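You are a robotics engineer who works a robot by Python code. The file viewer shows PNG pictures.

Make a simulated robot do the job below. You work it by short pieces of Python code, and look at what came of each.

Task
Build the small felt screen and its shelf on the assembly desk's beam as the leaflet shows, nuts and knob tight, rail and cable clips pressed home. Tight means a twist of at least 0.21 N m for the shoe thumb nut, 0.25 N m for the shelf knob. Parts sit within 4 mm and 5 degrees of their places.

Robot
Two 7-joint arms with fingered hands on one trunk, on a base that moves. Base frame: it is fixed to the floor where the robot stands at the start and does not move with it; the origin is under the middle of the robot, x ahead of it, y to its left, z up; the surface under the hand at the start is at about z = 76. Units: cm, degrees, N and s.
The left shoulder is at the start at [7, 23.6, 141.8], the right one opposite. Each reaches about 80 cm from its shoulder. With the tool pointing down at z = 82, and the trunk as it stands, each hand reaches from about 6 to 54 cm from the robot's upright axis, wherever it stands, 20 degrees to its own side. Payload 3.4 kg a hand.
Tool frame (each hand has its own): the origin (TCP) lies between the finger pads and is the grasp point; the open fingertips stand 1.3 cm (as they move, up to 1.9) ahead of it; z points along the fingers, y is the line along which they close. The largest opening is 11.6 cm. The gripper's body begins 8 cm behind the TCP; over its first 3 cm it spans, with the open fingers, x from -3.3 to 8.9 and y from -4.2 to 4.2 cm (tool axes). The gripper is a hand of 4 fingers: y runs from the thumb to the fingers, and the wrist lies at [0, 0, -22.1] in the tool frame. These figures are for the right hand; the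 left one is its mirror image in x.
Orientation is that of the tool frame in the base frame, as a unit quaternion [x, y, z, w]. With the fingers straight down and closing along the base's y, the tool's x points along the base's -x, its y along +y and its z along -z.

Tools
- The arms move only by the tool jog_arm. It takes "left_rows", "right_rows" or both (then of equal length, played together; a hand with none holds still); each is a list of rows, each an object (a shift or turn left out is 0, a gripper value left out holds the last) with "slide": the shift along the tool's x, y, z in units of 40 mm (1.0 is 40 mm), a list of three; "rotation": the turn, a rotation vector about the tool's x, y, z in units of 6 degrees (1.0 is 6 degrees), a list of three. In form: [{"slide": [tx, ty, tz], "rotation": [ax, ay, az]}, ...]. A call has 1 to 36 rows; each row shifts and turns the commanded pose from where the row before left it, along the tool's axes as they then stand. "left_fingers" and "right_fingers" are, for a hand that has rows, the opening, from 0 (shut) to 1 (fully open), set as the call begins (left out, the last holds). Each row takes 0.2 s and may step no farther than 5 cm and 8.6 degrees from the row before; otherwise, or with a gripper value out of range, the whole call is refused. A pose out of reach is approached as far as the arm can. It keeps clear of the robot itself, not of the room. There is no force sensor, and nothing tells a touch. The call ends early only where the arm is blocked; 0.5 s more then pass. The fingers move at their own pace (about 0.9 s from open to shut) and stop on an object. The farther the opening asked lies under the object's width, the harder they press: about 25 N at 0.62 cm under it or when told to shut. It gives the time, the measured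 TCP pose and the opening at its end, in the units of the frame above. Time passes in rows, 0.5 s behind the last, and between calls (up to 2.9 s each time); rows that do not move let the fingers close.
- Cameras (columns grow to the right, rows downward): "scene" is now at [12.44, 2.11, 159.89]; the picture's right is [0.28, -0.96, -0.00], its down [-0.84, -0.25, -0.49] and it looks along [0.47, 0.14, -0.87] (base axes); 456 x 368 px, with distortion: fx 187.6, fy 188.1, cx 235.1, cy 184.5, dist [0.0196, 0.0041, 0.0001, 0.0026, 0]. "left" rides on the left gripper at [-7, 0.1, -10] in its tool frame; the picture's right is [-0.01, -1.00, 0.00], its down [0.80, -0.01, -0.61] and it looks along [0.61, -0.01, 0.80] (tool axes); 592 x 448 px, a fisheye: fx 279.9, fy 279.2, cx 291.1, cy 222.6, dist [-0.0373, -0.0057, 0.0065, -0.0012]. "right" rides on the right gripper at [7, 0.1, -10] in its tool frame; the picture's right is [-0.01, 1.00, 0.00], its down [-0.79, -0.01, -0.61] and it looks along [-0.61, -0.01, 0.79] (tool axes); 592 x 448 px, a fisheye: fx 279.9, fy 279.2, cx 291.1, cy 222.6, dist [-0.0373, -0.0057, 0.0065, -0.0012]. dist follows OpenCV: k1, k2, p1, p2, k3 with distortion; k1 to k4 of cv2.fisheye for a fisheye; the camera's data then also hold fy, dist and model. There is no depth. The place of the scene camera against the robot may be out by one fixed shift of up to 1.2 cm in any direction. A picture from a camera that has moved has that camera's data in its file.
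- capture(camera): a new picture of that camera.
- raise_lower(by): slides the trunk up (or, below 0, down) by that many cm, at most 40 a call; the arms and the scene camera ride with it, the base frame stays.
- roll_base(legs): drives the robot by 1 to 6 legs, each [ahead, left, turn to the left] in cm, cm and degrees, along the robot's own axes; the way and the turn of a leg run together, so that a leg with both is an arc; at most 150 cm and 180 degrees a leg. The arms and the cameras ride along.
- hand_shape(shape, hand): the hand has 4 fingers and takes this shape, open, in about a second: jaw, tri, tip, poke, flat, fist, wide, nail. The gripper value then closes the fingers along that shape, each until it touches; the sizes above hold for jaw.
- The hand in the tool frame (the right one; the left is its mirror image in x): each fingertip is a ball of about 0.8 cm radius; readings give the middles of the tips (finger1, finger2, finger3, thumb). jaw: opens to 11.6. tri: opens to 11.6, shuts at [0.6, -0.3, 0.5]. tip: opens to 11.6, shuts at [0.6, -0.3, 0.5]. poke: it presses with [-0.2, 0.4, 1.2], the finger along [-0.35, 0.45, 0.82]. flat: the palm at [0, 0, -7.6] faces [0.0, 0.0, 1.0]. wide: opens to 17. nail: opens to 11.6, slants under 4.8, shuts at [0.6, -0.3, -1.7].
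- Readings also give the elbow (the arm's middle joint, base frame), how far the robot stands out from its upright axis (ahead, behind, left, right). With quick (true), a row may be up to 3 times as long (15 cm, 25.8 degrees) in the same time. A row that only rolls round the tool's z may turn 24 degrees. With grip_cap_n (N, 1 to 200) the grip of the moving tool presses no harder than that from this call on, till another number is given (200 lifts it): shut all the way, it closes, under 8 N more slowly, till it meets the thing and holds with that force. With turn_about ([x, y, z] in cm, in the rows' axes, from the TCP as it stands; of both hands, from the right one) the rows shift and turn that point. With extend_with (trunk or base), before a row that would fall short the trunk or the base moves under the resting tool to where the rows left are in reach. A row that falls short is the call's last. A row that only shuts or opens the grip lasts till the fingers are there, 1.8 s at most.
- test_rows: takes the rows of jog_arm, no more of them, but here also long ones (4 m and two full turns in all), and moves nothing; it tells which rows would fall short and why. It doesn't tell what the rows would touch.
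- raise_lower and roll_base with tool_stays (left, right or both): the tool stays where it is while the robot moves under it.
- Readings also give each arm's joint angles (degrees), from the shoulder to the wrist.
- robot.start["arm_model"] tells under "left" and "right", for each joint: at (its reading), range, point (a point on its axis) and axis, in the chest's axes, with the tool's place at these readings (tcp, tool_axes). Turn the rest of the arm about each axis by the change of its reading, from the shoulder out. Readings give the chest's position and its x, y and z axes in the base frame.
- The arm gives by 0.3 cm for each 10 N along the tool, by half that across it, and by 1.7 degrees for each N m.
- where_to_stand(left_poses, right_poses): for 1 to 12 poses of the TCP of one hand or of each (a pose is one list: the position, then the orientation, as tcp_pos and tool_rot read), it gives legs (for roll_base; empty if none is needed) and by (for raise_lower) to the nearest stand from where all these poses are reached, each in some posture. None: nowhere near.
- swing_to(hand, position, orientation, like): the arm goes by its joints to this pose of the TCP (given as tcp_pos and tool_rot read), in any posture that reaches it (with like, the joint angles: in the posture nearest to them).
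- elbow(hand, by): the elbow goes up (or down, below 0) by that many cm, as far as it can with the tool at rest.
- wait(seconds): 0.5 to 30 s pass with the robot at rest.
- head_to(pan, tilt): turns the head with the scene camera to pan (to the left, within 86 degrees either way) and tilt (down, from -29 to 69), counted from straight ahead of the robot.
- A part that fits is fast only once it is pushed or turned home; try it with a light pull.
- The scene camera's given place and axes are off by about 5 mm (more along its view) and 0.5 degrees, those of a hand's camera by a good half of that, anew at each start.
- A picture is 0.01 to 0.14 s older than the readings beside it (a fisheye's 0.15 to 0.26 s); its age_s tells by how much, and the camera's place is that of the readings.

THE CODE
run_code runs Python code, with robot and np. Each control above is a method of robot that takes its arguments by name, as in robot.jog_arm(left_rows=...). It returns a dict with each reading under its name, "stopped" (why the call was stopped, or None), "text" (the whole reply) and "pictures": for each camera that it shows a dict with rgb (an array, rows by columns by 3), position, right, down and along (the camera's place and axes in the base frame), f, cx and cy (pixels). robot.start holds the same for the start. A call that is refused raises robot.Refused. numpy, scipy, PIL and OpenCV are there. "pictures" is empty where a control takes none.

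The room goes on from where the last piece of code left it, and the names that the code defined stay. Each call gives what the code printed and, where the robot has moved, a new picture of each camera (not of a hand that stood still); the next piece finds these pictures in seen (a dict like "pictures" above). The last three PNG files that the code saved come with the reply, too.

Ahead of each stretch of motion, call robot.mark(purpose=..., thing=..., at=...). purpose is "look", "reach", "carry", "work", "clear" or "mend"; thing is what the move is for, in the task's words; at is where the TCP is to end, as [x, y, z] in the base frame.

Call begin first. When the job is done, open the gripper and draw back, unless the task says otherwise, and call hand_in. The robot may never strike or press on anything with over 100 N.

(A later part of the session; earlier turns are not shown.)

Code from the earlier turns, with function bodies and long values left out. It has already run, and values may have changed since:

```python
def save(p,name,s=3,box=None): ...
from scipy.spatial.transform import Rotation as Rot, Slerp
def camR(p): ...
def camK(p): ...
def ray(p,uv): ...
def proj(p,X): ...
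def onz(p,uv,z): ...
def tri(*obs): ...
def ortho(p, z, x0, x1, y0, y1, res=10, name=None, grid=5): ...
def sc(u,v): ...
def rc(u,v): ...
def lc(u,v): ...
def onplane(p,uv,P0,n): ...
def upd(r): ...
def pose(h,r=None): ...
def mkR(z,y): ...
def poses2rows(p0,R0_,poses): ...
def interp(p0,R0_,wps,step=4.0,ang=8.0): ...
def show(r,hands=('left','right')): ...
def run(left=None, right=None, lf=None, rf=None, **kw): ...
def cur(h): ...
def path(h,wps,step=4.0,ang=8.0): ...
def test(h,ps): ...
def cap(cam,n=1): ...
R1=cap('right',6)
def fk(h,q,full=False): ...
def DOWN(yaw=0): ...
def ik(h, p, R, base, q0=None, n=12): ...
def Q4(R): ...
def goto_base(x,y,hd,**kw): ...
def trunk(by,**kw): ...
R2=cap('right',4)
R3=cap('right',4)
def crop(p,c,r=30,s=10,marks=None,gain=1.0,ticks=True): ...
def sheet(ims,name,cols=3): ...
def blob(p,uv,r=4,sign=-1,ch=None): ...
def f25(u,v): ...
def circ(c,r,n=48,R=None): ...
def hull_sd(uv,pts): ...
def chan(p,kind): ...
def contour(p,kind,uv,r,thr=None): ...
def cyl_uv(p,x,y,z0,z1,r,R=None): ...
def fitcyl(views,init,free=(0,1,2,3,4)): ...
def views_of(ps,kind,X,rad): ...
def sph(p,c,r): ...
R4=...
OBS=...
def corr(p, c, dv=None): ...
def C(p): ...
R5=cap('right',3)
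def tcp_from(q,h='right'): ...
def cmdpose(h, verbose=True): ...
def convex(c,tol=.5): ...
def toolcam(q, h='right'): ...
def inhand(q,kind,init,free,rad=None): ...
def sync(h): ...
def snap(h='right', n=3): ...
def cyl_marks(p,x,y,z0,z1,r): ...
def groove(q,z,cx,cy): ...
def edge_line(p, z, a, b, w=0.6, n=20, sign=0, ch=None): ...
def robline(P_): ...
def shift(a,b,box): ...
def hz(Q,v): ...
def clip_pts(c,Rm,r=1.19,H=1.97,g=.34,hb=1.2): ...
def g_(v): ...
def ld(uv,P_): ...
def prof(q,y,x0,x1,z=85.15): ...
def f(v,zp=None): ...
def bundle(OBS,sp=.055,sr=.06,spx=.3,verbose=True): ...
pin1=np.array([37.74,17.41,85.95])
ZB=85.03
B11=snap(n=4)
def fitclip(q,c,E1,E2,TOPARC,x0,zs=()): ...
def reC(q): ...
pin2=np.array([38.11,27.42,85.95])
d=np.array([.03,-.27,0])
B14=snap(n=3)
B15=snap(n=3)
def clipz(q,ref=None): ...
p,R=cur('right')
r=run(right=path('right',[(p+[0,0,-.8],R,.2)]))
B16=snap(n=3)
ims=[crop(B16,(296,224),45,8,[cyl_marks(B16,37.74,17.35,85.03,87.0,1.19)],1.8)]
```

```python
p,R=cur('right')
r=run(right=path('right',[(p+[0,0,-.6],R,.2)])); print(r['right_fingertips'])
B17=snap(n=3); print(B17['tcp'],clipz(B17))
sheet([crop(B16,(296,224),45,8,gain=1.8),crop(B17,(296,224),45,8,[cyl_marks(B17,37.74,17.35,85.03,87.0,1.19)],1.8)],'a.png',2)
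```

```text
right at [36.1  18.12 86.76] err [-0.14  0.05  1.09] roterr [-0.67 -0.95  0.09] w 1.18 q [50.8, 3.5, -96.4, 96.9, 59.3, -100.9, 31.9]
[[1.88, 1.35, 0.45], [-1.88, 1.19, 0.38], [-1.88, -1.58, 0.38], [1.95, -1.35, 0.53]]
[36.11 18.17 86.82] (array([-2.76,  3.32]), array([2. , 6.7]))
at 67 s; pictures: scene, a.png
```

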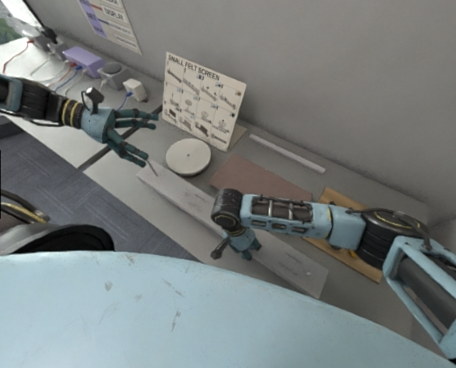

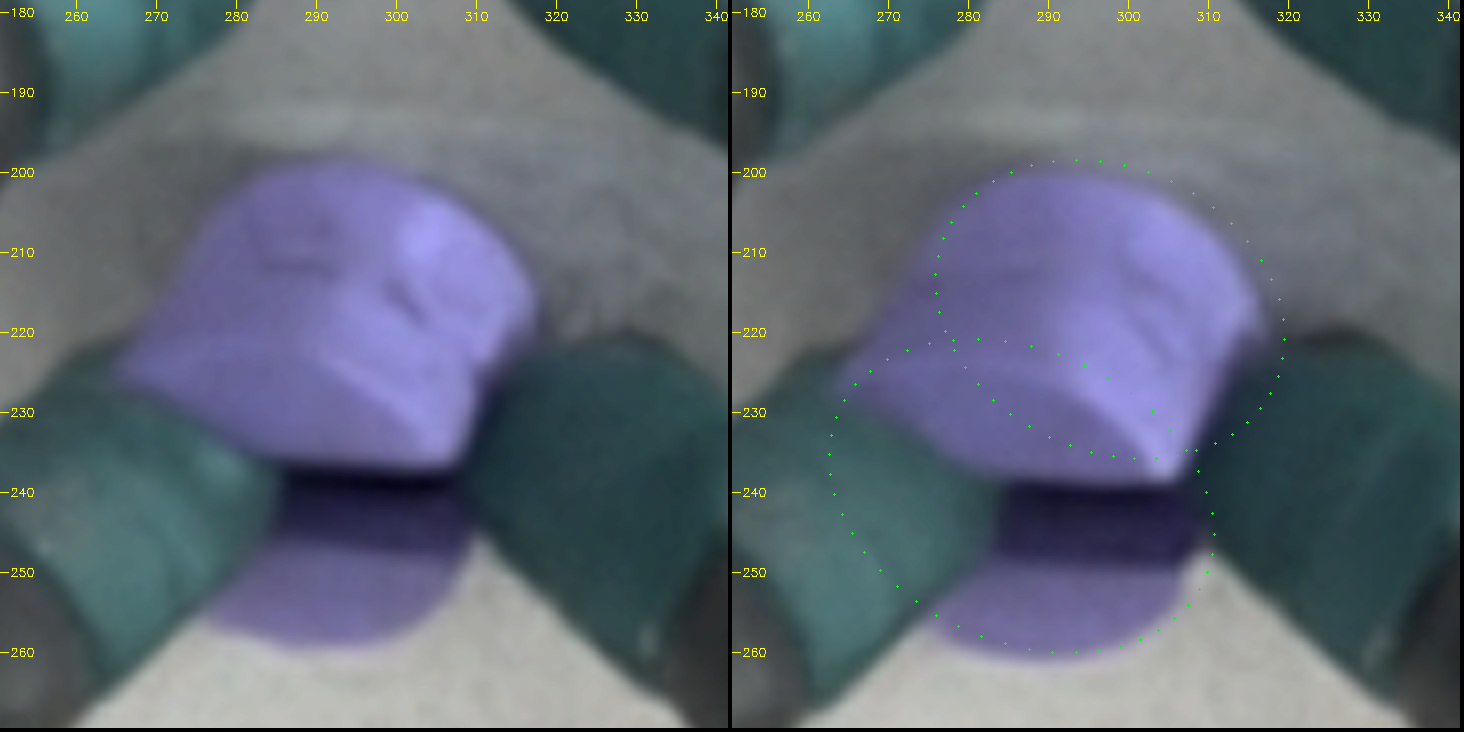

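```python
p,R=cur('right')
r=run(right=path('right',[([p[0],p[1],87.3],R,.35)])); print(r['right_fingertips'])
B18=snap(n=3); print(B18['tcp'],clipz(B18))
sheet([crop(B17,(296,224),45,8,gain=1.8),crop(B18,(296,224),45,8,[cyl_marks(B18,37.74,17.35,85.03,87.0,1.19)],1.8)],'a.png',2)
```

```text
right at [36.2  18.05 87.19] err [-0.04 -0.02 -0.11] roterr [-0.11  0.15  0.05] w 0.93 q [50.9, 4.7, -95.6, 98.7, 59.9, -100.9, 31.9]
[[1.88, 1.35, 0.45], [-1.88, 1.53, 0.5], [-1.9, -1.15, 0.54], [1.95, -1.35, 0.53]]
[36.24 18.08 87.25] (array([ 3.49, -2.31]), array([1.9 , 0.31]))
at 68 s; pictures: scene, right, a.png
```

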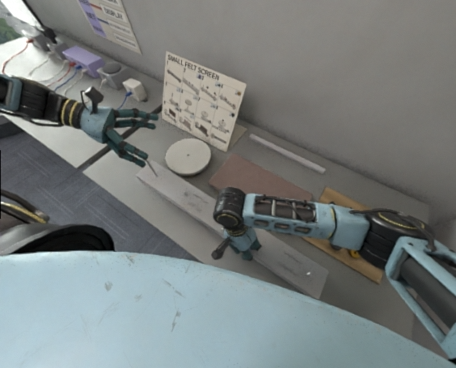

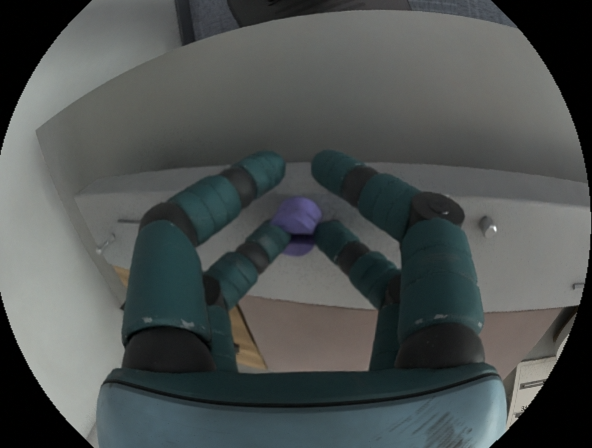

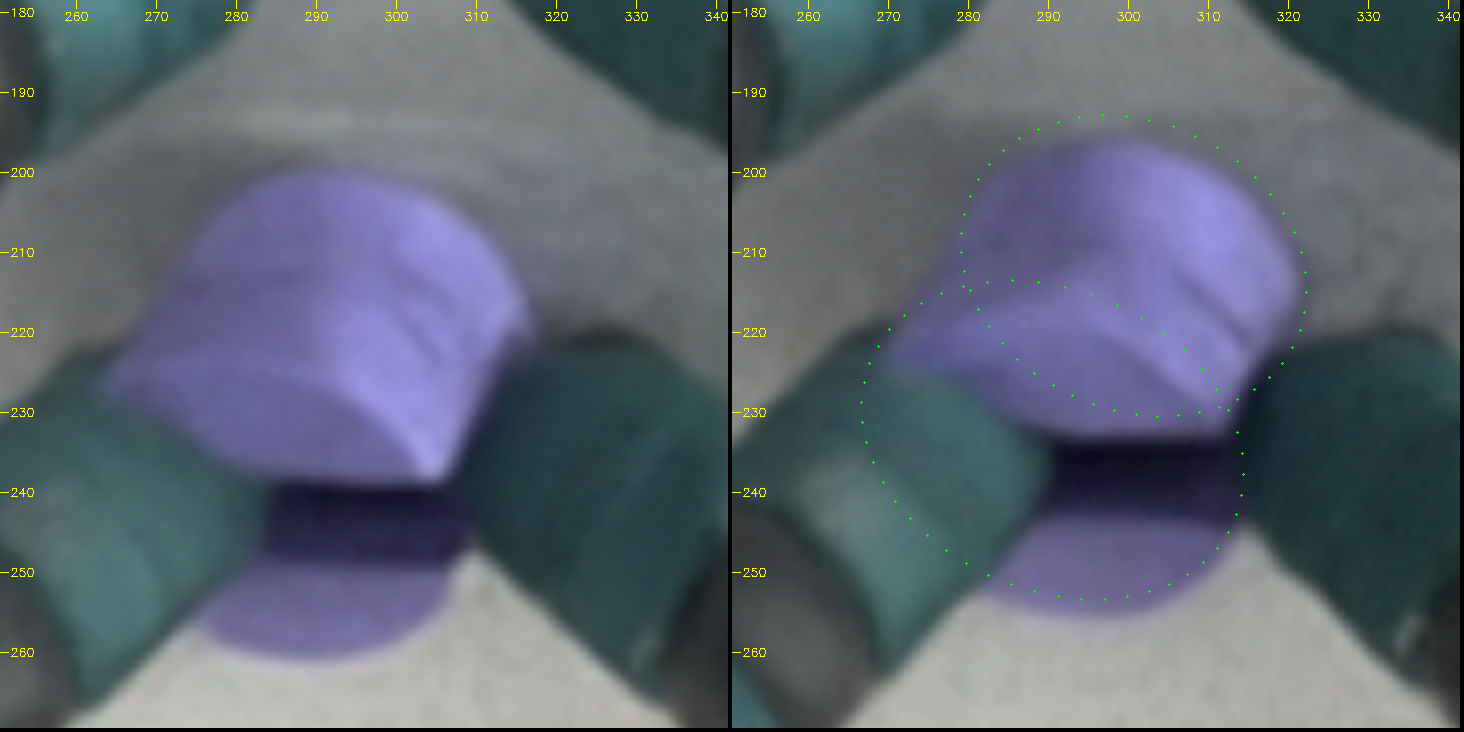

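```python
robot.mark(purpose='mend',thing='cable clip',at=[36.2,18.1,87.0])
p,R=cur('right')
r=run(right=path('right',[([p[0],p[1],86.6],R,.35)]))
p,R=cur('right'); B19=snap(n=2); print(B19['tcp'],clipz(B19))
r=run(right=[(p,R)]*8,rf=0.145); print(r['right_fingertips'])
B20=snap(n=2); print(B20['tcp'],clipz(B20))
sheet([crop(B19,(296,224),45,8,gain=1.8),crop(B20,(296,224),45,8,[cyl_marks(B20,37.74,17.35,85.25,87.2,1.19)],1.8)],'a.png',2)
```

```text
right at [36.19 18.14 86.83] err [-0.05  0.07  0.23] roterr [-0.12  0.03 -0.05] w 1.17 q [50.7, 4.4, -95.9, 98.0, 59.5, -100.6, 31.7]
[36.2  18.18 86.9 ] (array([0.17, 0.65]), array([1.32, 3.29]))
right at [36.2  18.15 86.81] err [-0.04  0.08  0.21] roterr [-0.13 -0.09 -0.04] w 1.61 q [50.7, 4.2, -95.9, 97.9, 59.4, -100.8, 31.8]
[[1.89, 1.71, 0.46], [-1.91, 1.65, 0.57], [-1.93, -1.36, 0.46], [1.93, -1.55, 0.51]]
[36.23 18.09 86.72] (array([-0.92,  1.48]), array([1.76, 4.25]))
at 71 s; pictures: scene, right, a.png
```

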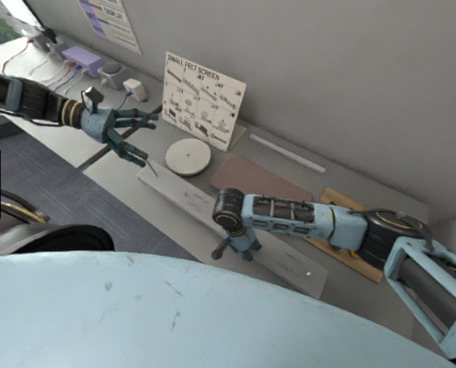

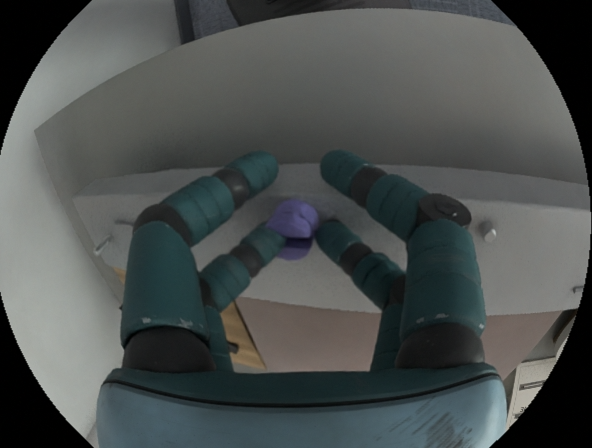

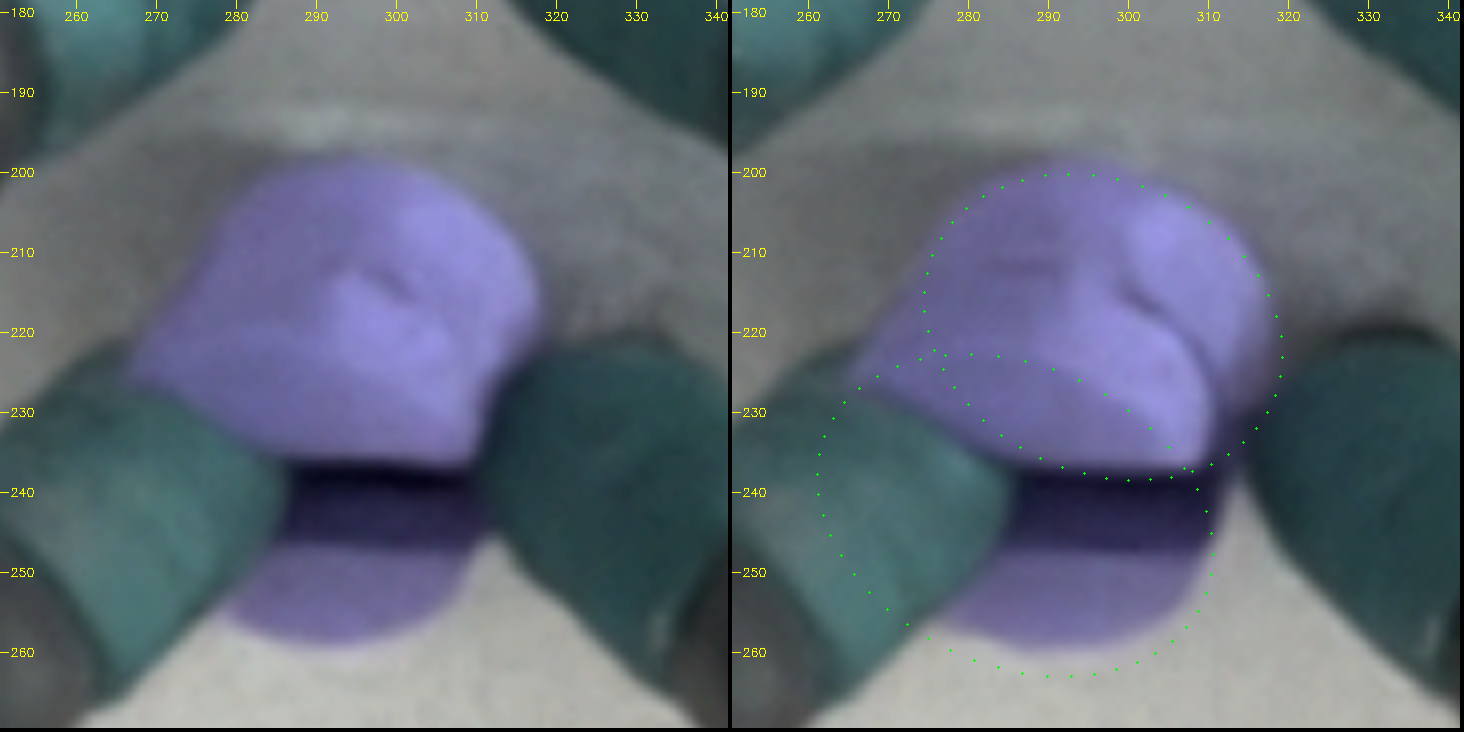

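```python
p,R=cur('right')
r=run(right=[(p,R)]*12,rf=0.2); print(r['right_fingertips'])
B21=snap(n=2); print(B21['tcp'],clipz(B21))
sheet([crop(B20,(296,224),45,8,gain=1.8),crop(B21,(296,224),45,8,None,1.8)],'a.png',2)
```

```text
right at [36.21 18.18 86.81] err [-0.03  0.11  0.21] roterr [ 0.43 -0.23  0.08] w 2.48 q [50.7, 4.5, -96.0, 98.5, 59.1, -100.3, 31.8]
[[1.87, 1.87, 0.49], [-1.91, 1.96, 0.45], [-1.92, -2.41, 0.62], [1.9, -2.03, 0.52]]
[36.18 18.19 86.85] (array([-2.44,  0.73]), array([0.21, 3.34]))
at 75 s; pictures: scene, right, a.png
```

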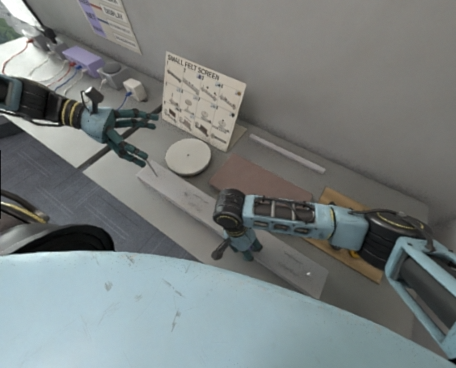

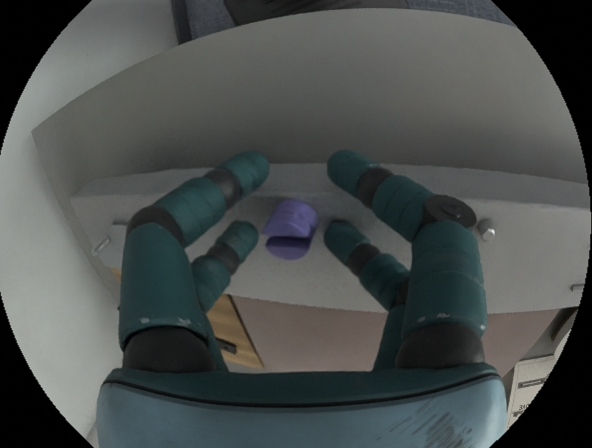

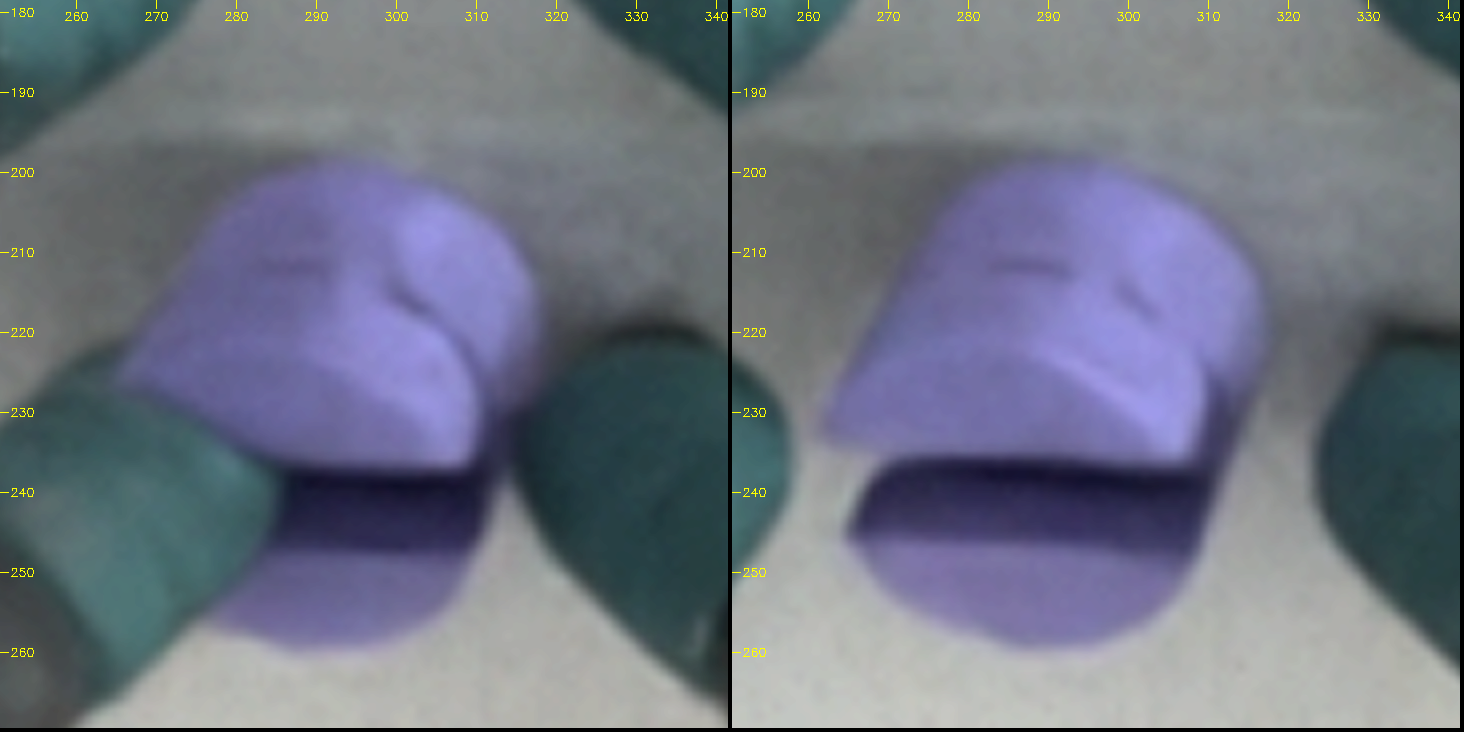

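```python
robot.mark(purpose='clear',thing='cable clip',at=[36.3,18.1,92])
p,R=cur('right')
r=run(right=path('right',[(p+[0,0,.45],R,.15)])+[(p+[0,0,.45],R)]*2,rf=0.37); print(r['right_fingertips'])
B22=snap(n=2); print(B22['tcp'])
ft=np.array(r['right_fingertips'])
if ft[2,1]<-2.6 and ft[1,1]>2.6:
    p,R=cur('right')
    r=run(right=path('right',[(p+[0,-.3,2],R,1),([40,14,94],DOWN(-30),3)]))
    B23=snap(n=3)
    sheet([crop(B22,(296,224),45,8,None,1.8),crop(B23,proj(B23,[37.74,17.4,86]),30,12,None,1.6)],'a.png',2)
```

```text
right at [36.21 17.92 87.16] err [-0.03 -0.15  0.11] roterr [ 0.41 -0.38 -0.13] w 4.44 q [50.9, 4.6, -95.6, 98.9, 59.3, -100.9, 32.2]
[[1.93, 2.91, 0.47], [-1.9, 3.26, 0.54], [-1.93, -3.03, 0.48], [1.89, -3.05, 0.55]]
[36.25 18.03 87.15]
right at [39.99 13.92 93.9 ] err [-0.01 -0.08 -0.1 ] roterr [ 0.09  0.33 -0.27] w 4.35 q [55.9, 26.4, -89.2, 126.7, 57.0, -96.0, 53.3]
at 78 s; pictures: scene, right, a.png
```

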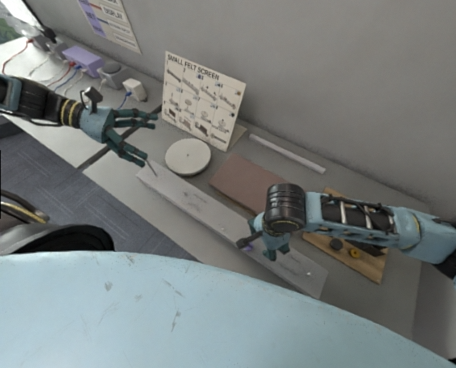

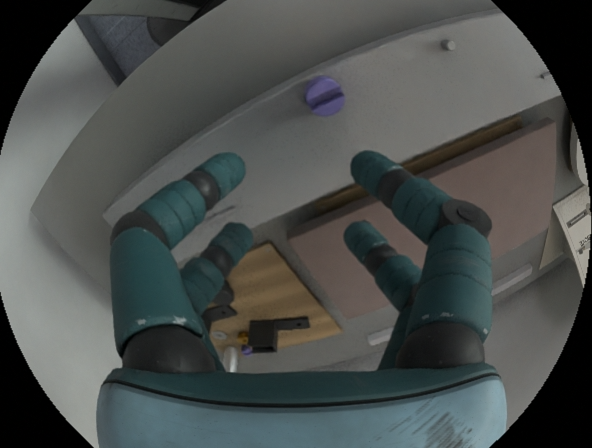

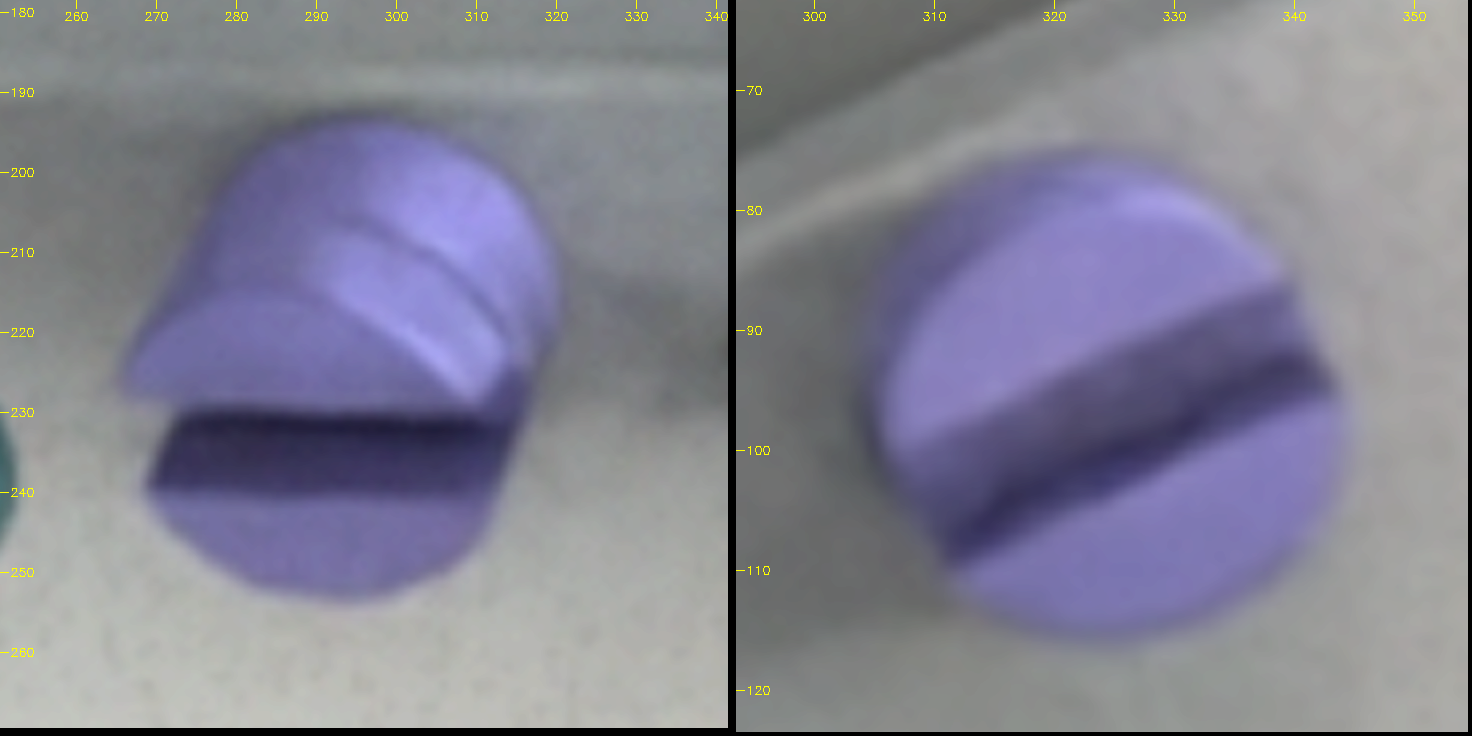

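```python
v=[(q,convex(c)) for q,c in views_of([B22,B23,B21],'purple',[37.74,17.4,86],1.5)]
a,e=fitcyl(v,[37.74,17.4,85.1,87.1,1.19]); print('clip1',a,e)
gl=onz(B23,[[308,99.6],[338,86.3],[312,109.5],[342,95.3]],a[3]); print('groove yaw',[np.degrees(np.arctan2(-(d[0]),d[1])) for d in (gl[1]-gl[0],gl[3]-gl[2])])
u=proj(B23,pin2); print(u)
R1c,R2c,R3c,R4c=[C(q) for q in (R1,R2,R3,R4)]
v=[(q,convex(c)) for q,c in views_of([R1c,R2c],'purple',[73.9,-17.3,78],1.3)]
a2,e=fitcyl(v,[73.9,-17.3,77.05,79.0,1.19],(0,1,4)); print('clip2',a2,e)
ims=[crop(B23,u,14,14,[cyl_marks(B23,38.08,27.35,ZB,85.95,.35)],1.4)]
for q in (R1c,R2c):
    ims.append(np.clip(ortho(q,77.05,66,80,-25,-9,32,None,2)*1.4,0,255).astype(np.uint8))
ims.append(np.clip(ortho(R2c,77.8,66,80,-25,-9,32,None,2)*1.4,0,255).astype(np.uint8))
sheet(ims,'a.png',2)
```

```text
clip1 [37.8  17.26 84.94 86.9   1.2 ] 0.5924681164336826
groove yaw [np.float64(-3.484375867383283), np.float64(-1.908532331456798)]
[451.4  44.2]
clip2 [ 74.   -17.39  77.05  79.     1.12] 0.4017428077633574
at 78 s; pictures: a.png
```

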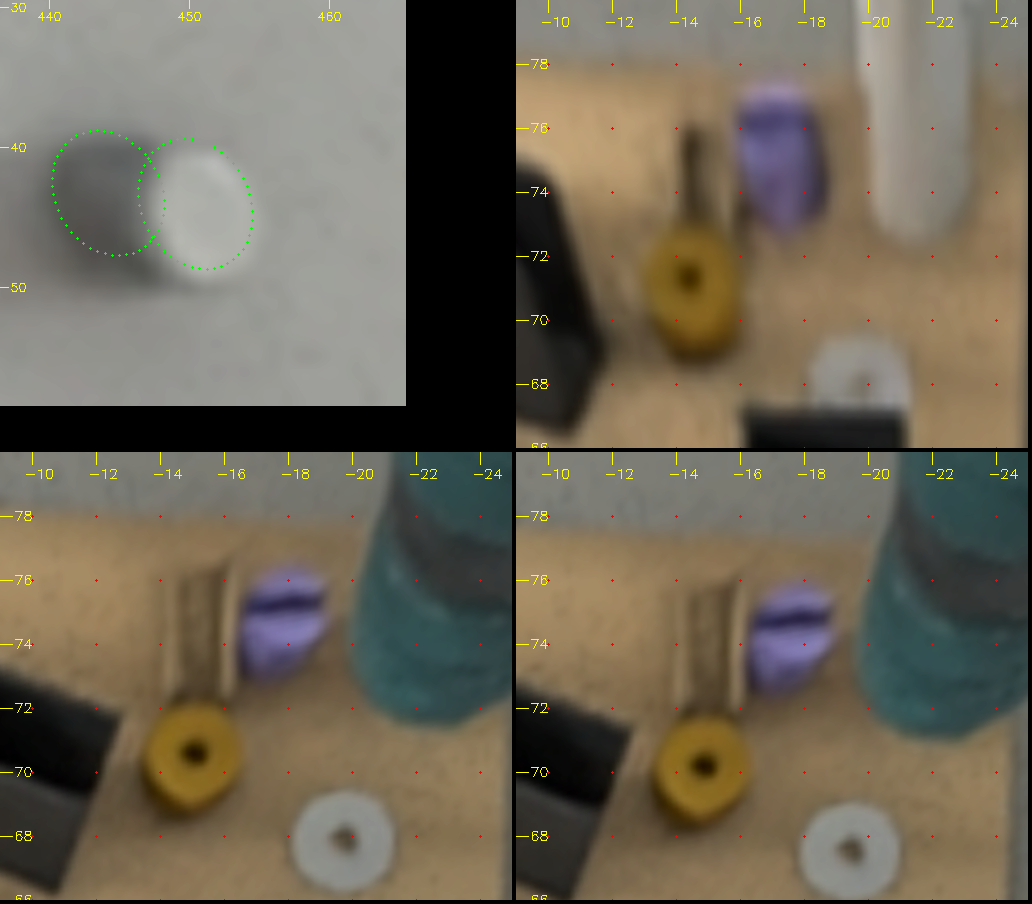

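```python
t=toolcam(R5)
def inpl(uv,X=-1.9): 
    d=ray(t,uv); return (t['position']+d*(X-t['position'][0])/d[0]).round(2)
for nm,pts in {'11.6':[(447,188),(478,228),(440,350)],'4.86':[(400,188),(465,225),(440,350)],'3.66':[(388,187),(457,222),(432,350)],'1.6':[(367,184),(438,218),(428,350)]}.items():
    print(nm,[inpl(u).tolist() for u in pts])
# heights of tube, shoes, knob, holder
print('shoe1 top',tri((R2c,(177.5,122.6)),(R3c,(131.5,164.7)),(R4c,(334,335))),tri((R2c,(150,101)),(R3c,(95,133)),(R4c,(301.3,356))))
print('shoe2 top',tri((R3c,(214,245)),(R2c,f25(587,461)),(R1c,rc(462,861))),tri((R2c,f25(524,423)),(R3c,(178.5,223))))
for z in (85.8,): print('tube r',np.linalg.norm(onz(R1c,rc(138,980),z)-onz(R1c,rc(204,980),z))/2)
v=[(q,convex(c)) for q,c in views_of([R2c,R3c,R4c],'yellow',[56.75,-14.6,77.8],1.5)]; print('nut1',fitcyl(v,[56.75,-14.6,77.05,78.4,1.42]))
sheet([crop(R4c,(262,240),30,10,gain=2.2),crop(C(R5),(248,320),40,7,gain=3.5),crop(R1c,(325,272),22,14,gain=1.5),crop(R2c,(190,178),22,14,gain=1.5)],'a.png',2)
```

```text
11.6 [[-1.9, 6.13, 1.07], [-1.9, 6.16, 3.73], [-1.9, 2.86, 7.81]]
4.86 [[-1.9, 3.86, 1.21], [-1.9, 5.65, 3.55], [-1.9, 2.86, 7.81]]
3.66 [[-1.9, 3.37, 1.16], [-1.9, 5.38, 3.38], [-1.9, 2.67, 7.77]]
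1.6 [[-1.9, 2.58, 0.97], [-1.9, 4.67, 3.15], [-1.9, 2.57, 7.75]]
shoe1 top (array([ 62.64, -16.71,  82.35]), [[0.3, 0.2], [-0.3, -0.5], [0.3, 0.1]]) (array([ 59.82, -21.06,  82.45]), [[0.7, -0.9], [-0.6, 0.0], [1.3, 0.3]])
shoe2 top (array([70.46, -7.6 , 82.22]), [[0.6, -1.0], [0.0, -0.1], [-0.2, 0.7]]) (array([ 69.01, -11.68,  81.8 ]), [[-0.5, -0.3], [0.7, 0.4]])
tube r 1.5278844956163806
nut1 (array([ 56.78, -14.6 ,  77.42,  78.56,   1.43]), np.float64(0.6358962544028187))
at 78 s; pictures: a.png
```

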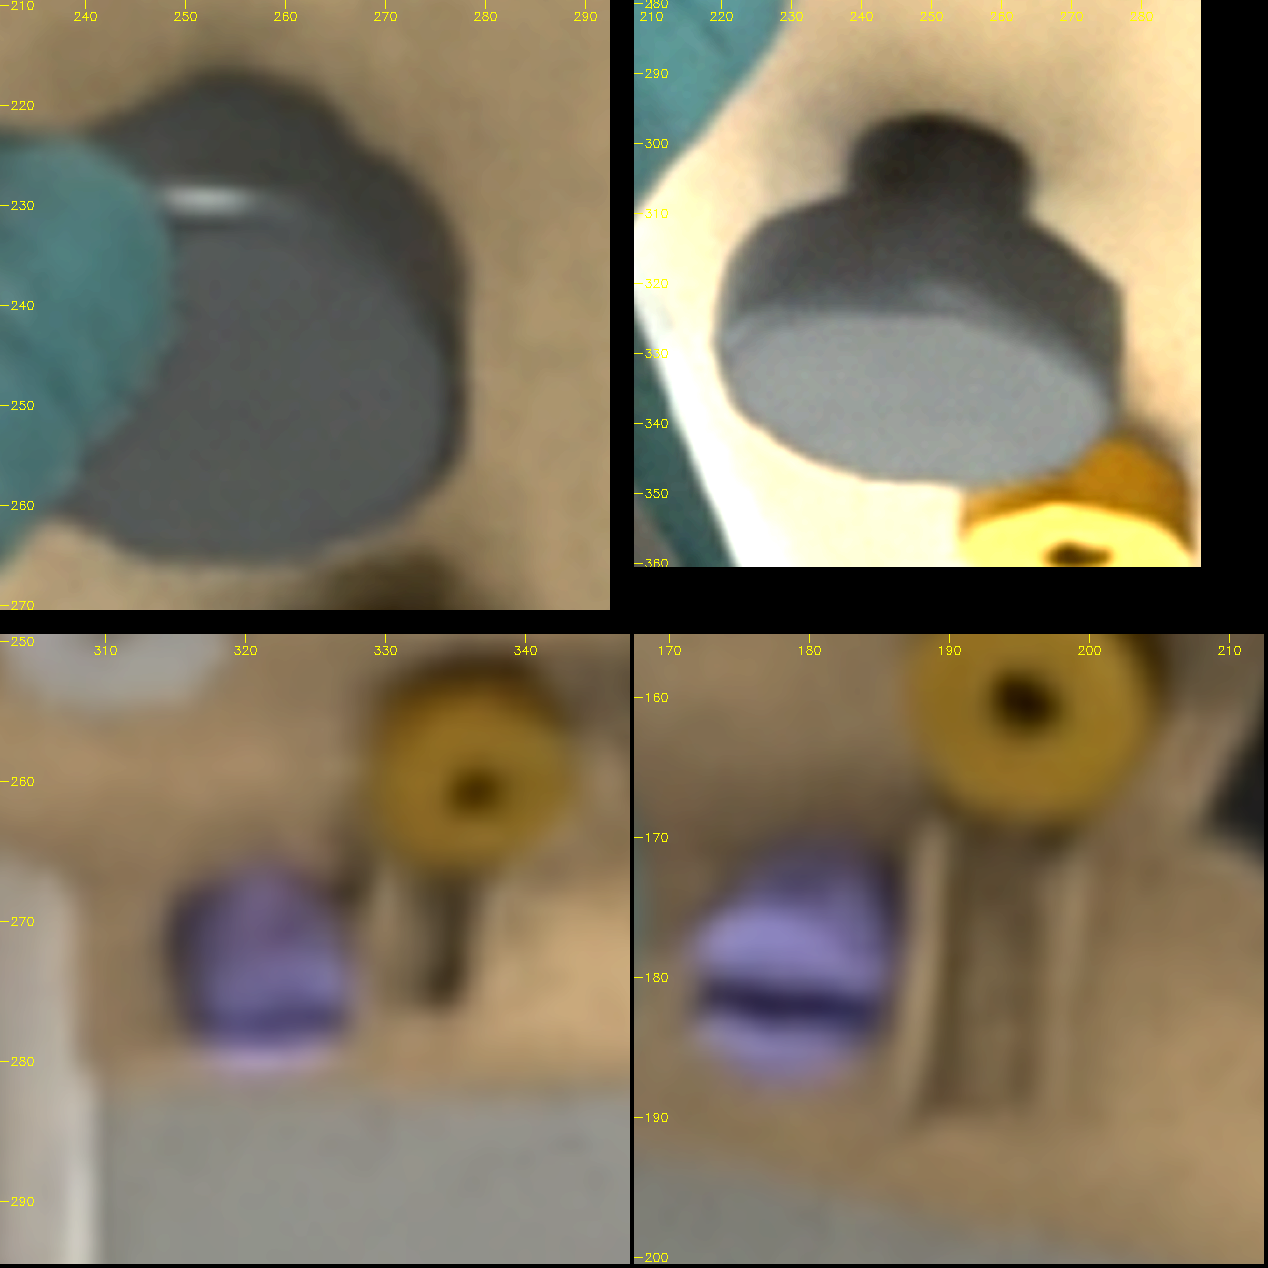

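```python
def leanY(yaw,lean):  # lean about the hand's closing axis; + raises the front (camera side) pair
    return Rot.from_euler('z',yaw,degrees=True)*Rot.from_euler('y',lean,degrees=True)*DOWN()
Qc=leanY(-97,7); print(Qc.apply([[1.9,0,.5],[-1.9,0,.5]]))
pinch=np.array([74.0,-17.39,78.35]); tg=pinch-Qc.apply([-1.9,0,.5]); print(tg)
sync('right')
robot.mark(purpose='reach',thing='cable clip',at=tg.tolist())
ps=path('right',[([60,-4,92],DOWN(-70),4.5),(tg+[-.5,1.5,9],Qc,4)])
t=test('right',ps+interp(*ps[-1],[(tg,Qc)]))
if 'every row' in t:
    r=run(right=ps,rf=0.29); print(r['right_elbow'],r['chest position'])
    D1=snap(); save(D1,'a.png',4,(150,60,450,300))
```

```text
[[ 0.24  1.93 -0.26]
 [-0.22 -1.81 -0.73]]
[ 74.22 -15.58  79.08]
15 every row is in reach
right at [ 73.89 -14.24  88.16] err [ 0.17 -0.16  0.08] roterr [ 0.07  0.02 -0.06] w 3.44 q [55.2, 55.9, -71.1, 69.6, 82.0, -69.6, 32.4]
[46.51, -28.05, 119.55] [13.92, 9.9, 128.76]
at 82 s; pictures: scene, right, a.png
```

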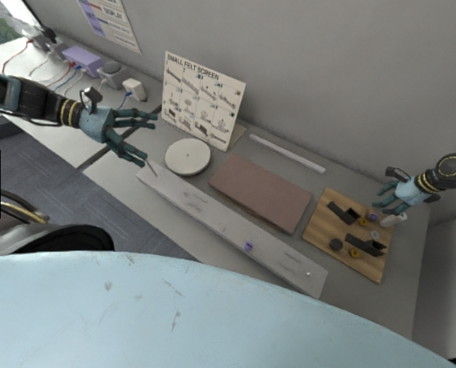

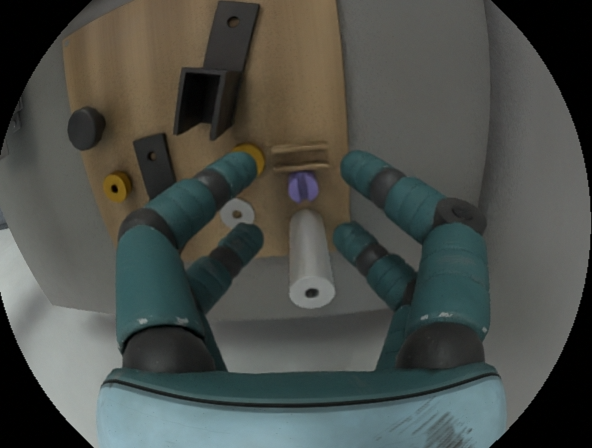

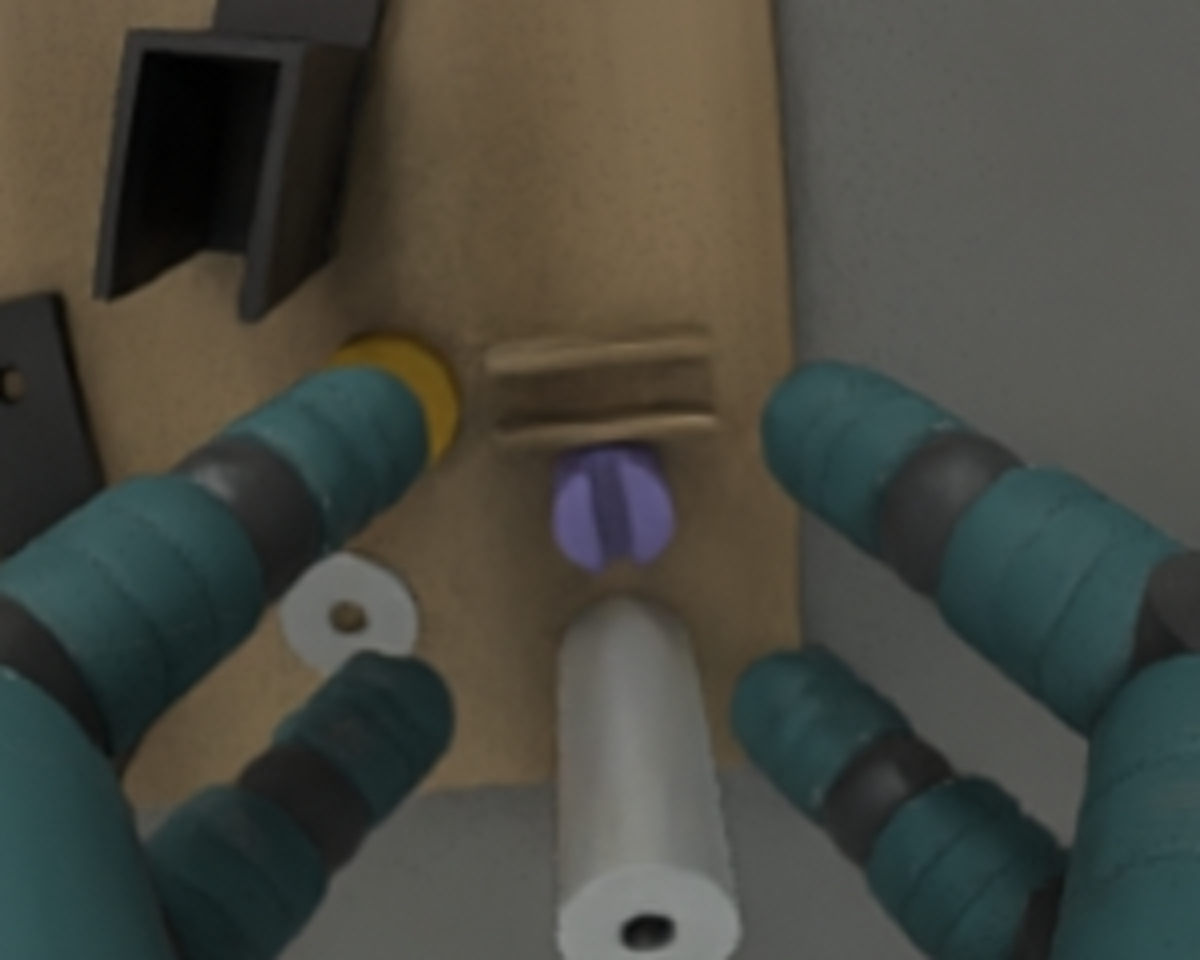

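```python
def f4(u,v,x0=150,y0=60): return ((u+.5)/4-.5+x0,(v+.5)/4-.5+y0)
Dr=D1['raw']
OBS['tube'].append((Dr,blob(Dr,f4(647,932),7)))
OBS['nut1'].append((Dr,blob(Dr,(115,188),5)))
OBS['wash'].append((Dr,f4(348,618)))
sheet([crop(D1,(312,292),24,8,[OBS['tube'][-1][1]],1.3),crop(D1,(116,186),24,8,[OBS['nut1'][-1][1]],1.5),crop(D1,(237,214),24,8,[OBS['wash'][-1][1]],1.3),crop(D1,(233,22),24,8,None,2.2),crop(D1,(153,156),24,8,None,2.2),crop(D1,(302,165),32,6,None,1.6)],'a.png',3)
v=[(q,convex(c)) for q,c in views_of([D1],'purple',[74,-17.4,78],1.3)]
print('clip2',fitcyl(v,[74,-17.4,77.05,79.0,1.19],(0,1,4)),fitcyl(v+[(q,convex(c)) for q,c in views_of([R1c,R2c],'purple',[74,-17.4,78],1.3)],[74,-17.4,77.05,79.0,1.19],(0,1,2,3)))
print('rail A',tri((D1,f4(708,342)),(R2c,(197.3,189.5))),'rail B',tri((D1,f4(712,420)),(R2c,(186.3,189.5))))
gl=onz(D1,[f4(590,475),f4(603,572),f4(621,472),f4(635,565)],79.0); print('groove yaw',[np.degrees(np.arctan2((d[0]),-d[1])) for d in (gl[1]-gl[0],gl[3]-gl[2])])
print('tube',tri(*[(C(q),u) for q,u in OBS['tube']]), np.linalg.norm(onz(D1,f4(557,930),85.8)-onz(D1,f4(740,925),85.8))/2)
```

```text
Traceback (most recent call last):
  File "code66", line 7, in <module>
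    sheet([crop(D1,(312,292),24,8,[OBS['tube'][-1][1]],1.3),crop(D1,(116,186),24,8,[OBS['nut1'][-1][1]],1.5),crop(D1,(237,214),24,8,[OBS['wash'][-1][1]],1.3),crop(D1,(233,22),24,8,None,2.2),crop(D1,(153,156),24,8,None,2.2),crop(D1,(302,165),32,6,None,1.6)],'a.png',3)
                                                                                                             ~~~~^^^^^^^^^^^^^^^^^^^^^^^^^^^^^^^^^^^^^^^^^^^^
  File "code12", line 15, in crop
    for u,v in np.atleast_2d(pts): cv2.circle(im,(int((u-x0+.5)*s),int((v-y0+.5)*s)),1,col,-1)
        ^^^
ValueError: not enough values to unpack (expected 2, got 1)
at 82 s; pictures: none, as the robot has not moved
```

```python
OBS['wash'][-1]=(Dr,np.array(f4(348,618)))
sheet([crop(D1,(312,292),24,8,[OBS['tube'][-1][1]],1.3),crop(D1,(116,186),24,8,[OBS['nut1'][-1][1]],1.5),crop(D1,(237,214),24,8,[OBS['wash'][-1][1]],1.3),crop(D1,(233,22),24,8,None,2.2),crop(D1,(153,156),24,8,None,2.2),crop(D1,(302,165),32,6,None,1.6)],'a.png',3)
v=[(q,convex(c)) for q,c in views_of([D1],'purple',[74,-17.4,78],1.3)]
print('clip2',fitcyl(v,[74,-17.4,77.05,79.0,1.19],(0,1,4)),fitcyl(v+[(q,convex(c)) for q,c in views_of([R1c,R2c],'purple',[74,-17.4,78],1.3)],[74,-17.4,77.05,79.0,1.19],(0,1,2,3)))
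print('rail A',tri((D1,f4(708,342)),(R2c,(197.3,189.5))),'rail B',tri((D1,f4(712,420)),(R2c,(186.3,189.5))))
gl=onz(D1,[f4(590,475),f4(603,572),f4(621,472),f4(635,565)],79.0); print('groove yaw',[np.degrees(np.arctan2((d[0]),-d[1])) for d in (gl[1]-gl[0],gl[3]-gl[2])])
print('tube',tri(*[(C(q),u) for q,u in OBS['tube']]), np.linalg.norm(onz(D1,f4(557,930),85.8)-onz(D1,f4(740,925),85.8))/2)
```

```text
clip2 (array([ 74.  , -17.4 ,  77.05,  79.  ,   1.17]), np.float64(0.9452043881061856)) (array([ 74.  , -17.41,  77.28,  78.87,   1.19]), np.float64(0.557071158121272))
rail A (array([ 76.4 , -14.56,  76.52]), [[-0.1, -0.9], [-0.5, -0.0]]) rail B (array([ 76.27, -16.19,  77.3 ]), [[0.2, 1.0], [0.5, -0.0]])
groove yaw [np.float64(-0.1420927896900382), np.float64(1.4006574913001955)]
tube (array([ 73.91, -21.5 ,  85.92]), [[0.3, 0.1], [-0.4, -0.4], [0.5, -0.2]]) 1.5020677685937855
at 82 s; pictures: a.png
```

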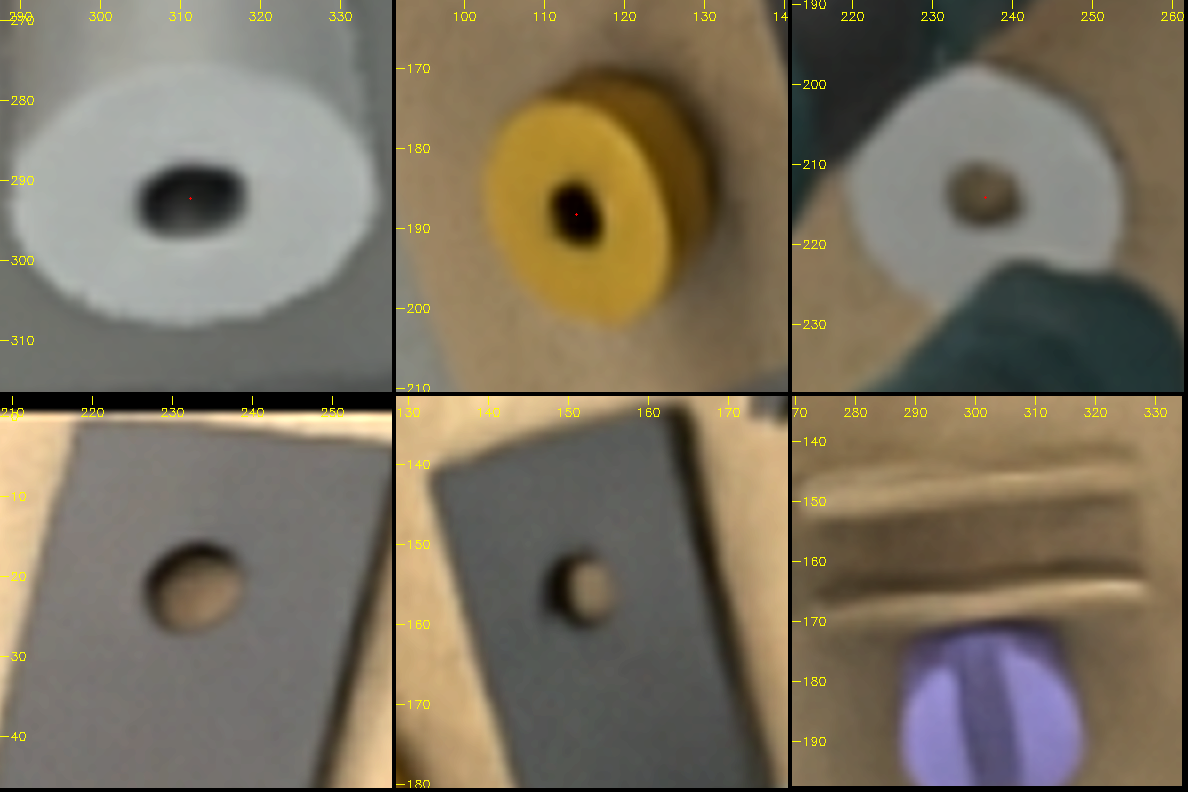

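```python
pinch=np.array([74.0,-17.40,78.35]); tg=pinch-Qc.apply([-1.9,0,.5])
ps=path('right',[(tg+[-.1,.3,5],Qc,2.5),(tg+[-.1,.05,2],Qc,1.6),(tg+[-.1,.05,0],Qc,1.0)])
r=run(right=ps); print(r['right_fingertips'])
D2=snap(); print(D2['tcp'])
v=[(q,convex(c)) for q,c in views_of([D2],'purple',[74,-17.4,78],1.4)]; v=[(q,c[c[:,1]>222]) for q,c in v]
a,e=fitcyl(v,[74,-17.4,77.05,79.0,1.19],(0,1)); print(a,e,'pinch at',D2['tcp']+D2['R'].apply([-1.9,0,.5]))
sheet([crop(D2,(298,215),70,6,[v[0][1],(cyl_uv(D2,*a),(0,255,0))],1.8)],'a.png',1)
```

```text
right at [ 74.16 -15.46  79.11] err [0.04 0.08 0.03] roterr [ 0.07  0.02 -0.06] w 3.44 q [49.0, 44.2, -70.5, 48.1, 82.6, -60.6, 20.6]
[[1.97, 2.49, 0.42], [-1.93, 2.4, 0.35], [-1.84, -2.45, 0.41], [1.91, -2.46, 0.52]]
[ 74.11 -15.51  79.09]
[ 73.96 -17.44  77.05  79.     1.19] 0.3306202825675747 pinch at [ 73.88 -17.32  78.36]
at 84 s; pictures: scene, right, a.png
```

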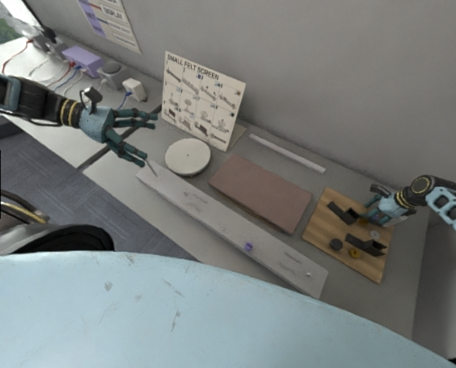

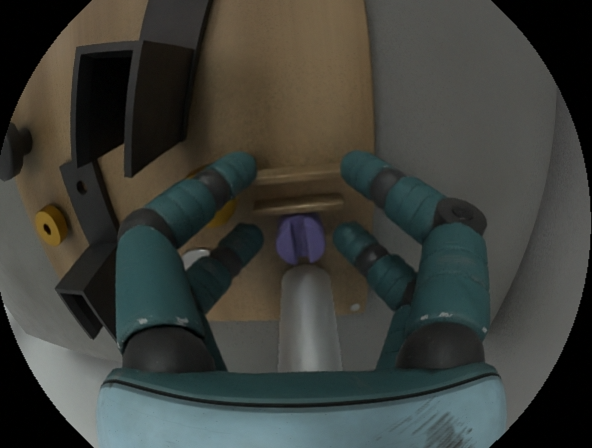

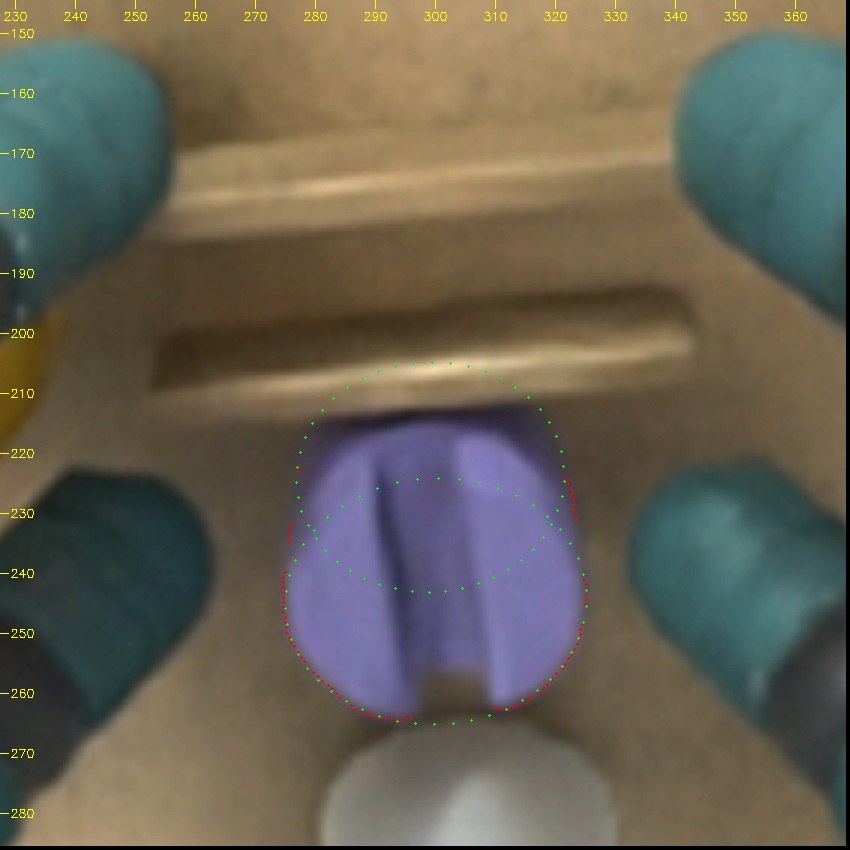

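```python
p,R=cur('right'); p=p+[.08,-.11,0]
r=run(right=[(p,R)]*9,rf=0.135,grip_cap_n=7); print(r['right_fingertips'],r['time_s'])
D3=snap(n=1); sheet([crop(D2,(298,215),60,6,None,1.8),crop(D3,(298,215),60,6,None,1.8)],'a.png',2)
```

```text
right at [ 74.45 -15.69  79.03] err [ 0.25 -0.04 -0.05] roterr [ 0.06 -0.14 -0.16] w 1.86 q [49.1, 44.0, -70.3, 47.3, 82.6, -60.6, 20.2]
[[1.88, 1.7, 0.4], [-1.9, 1.72, 0.4], [-1.94, -1.82, 0.34], [1.85, -0.93, 0.21]] 85.6
at 86 s; pictures: scene, right, a.png
```

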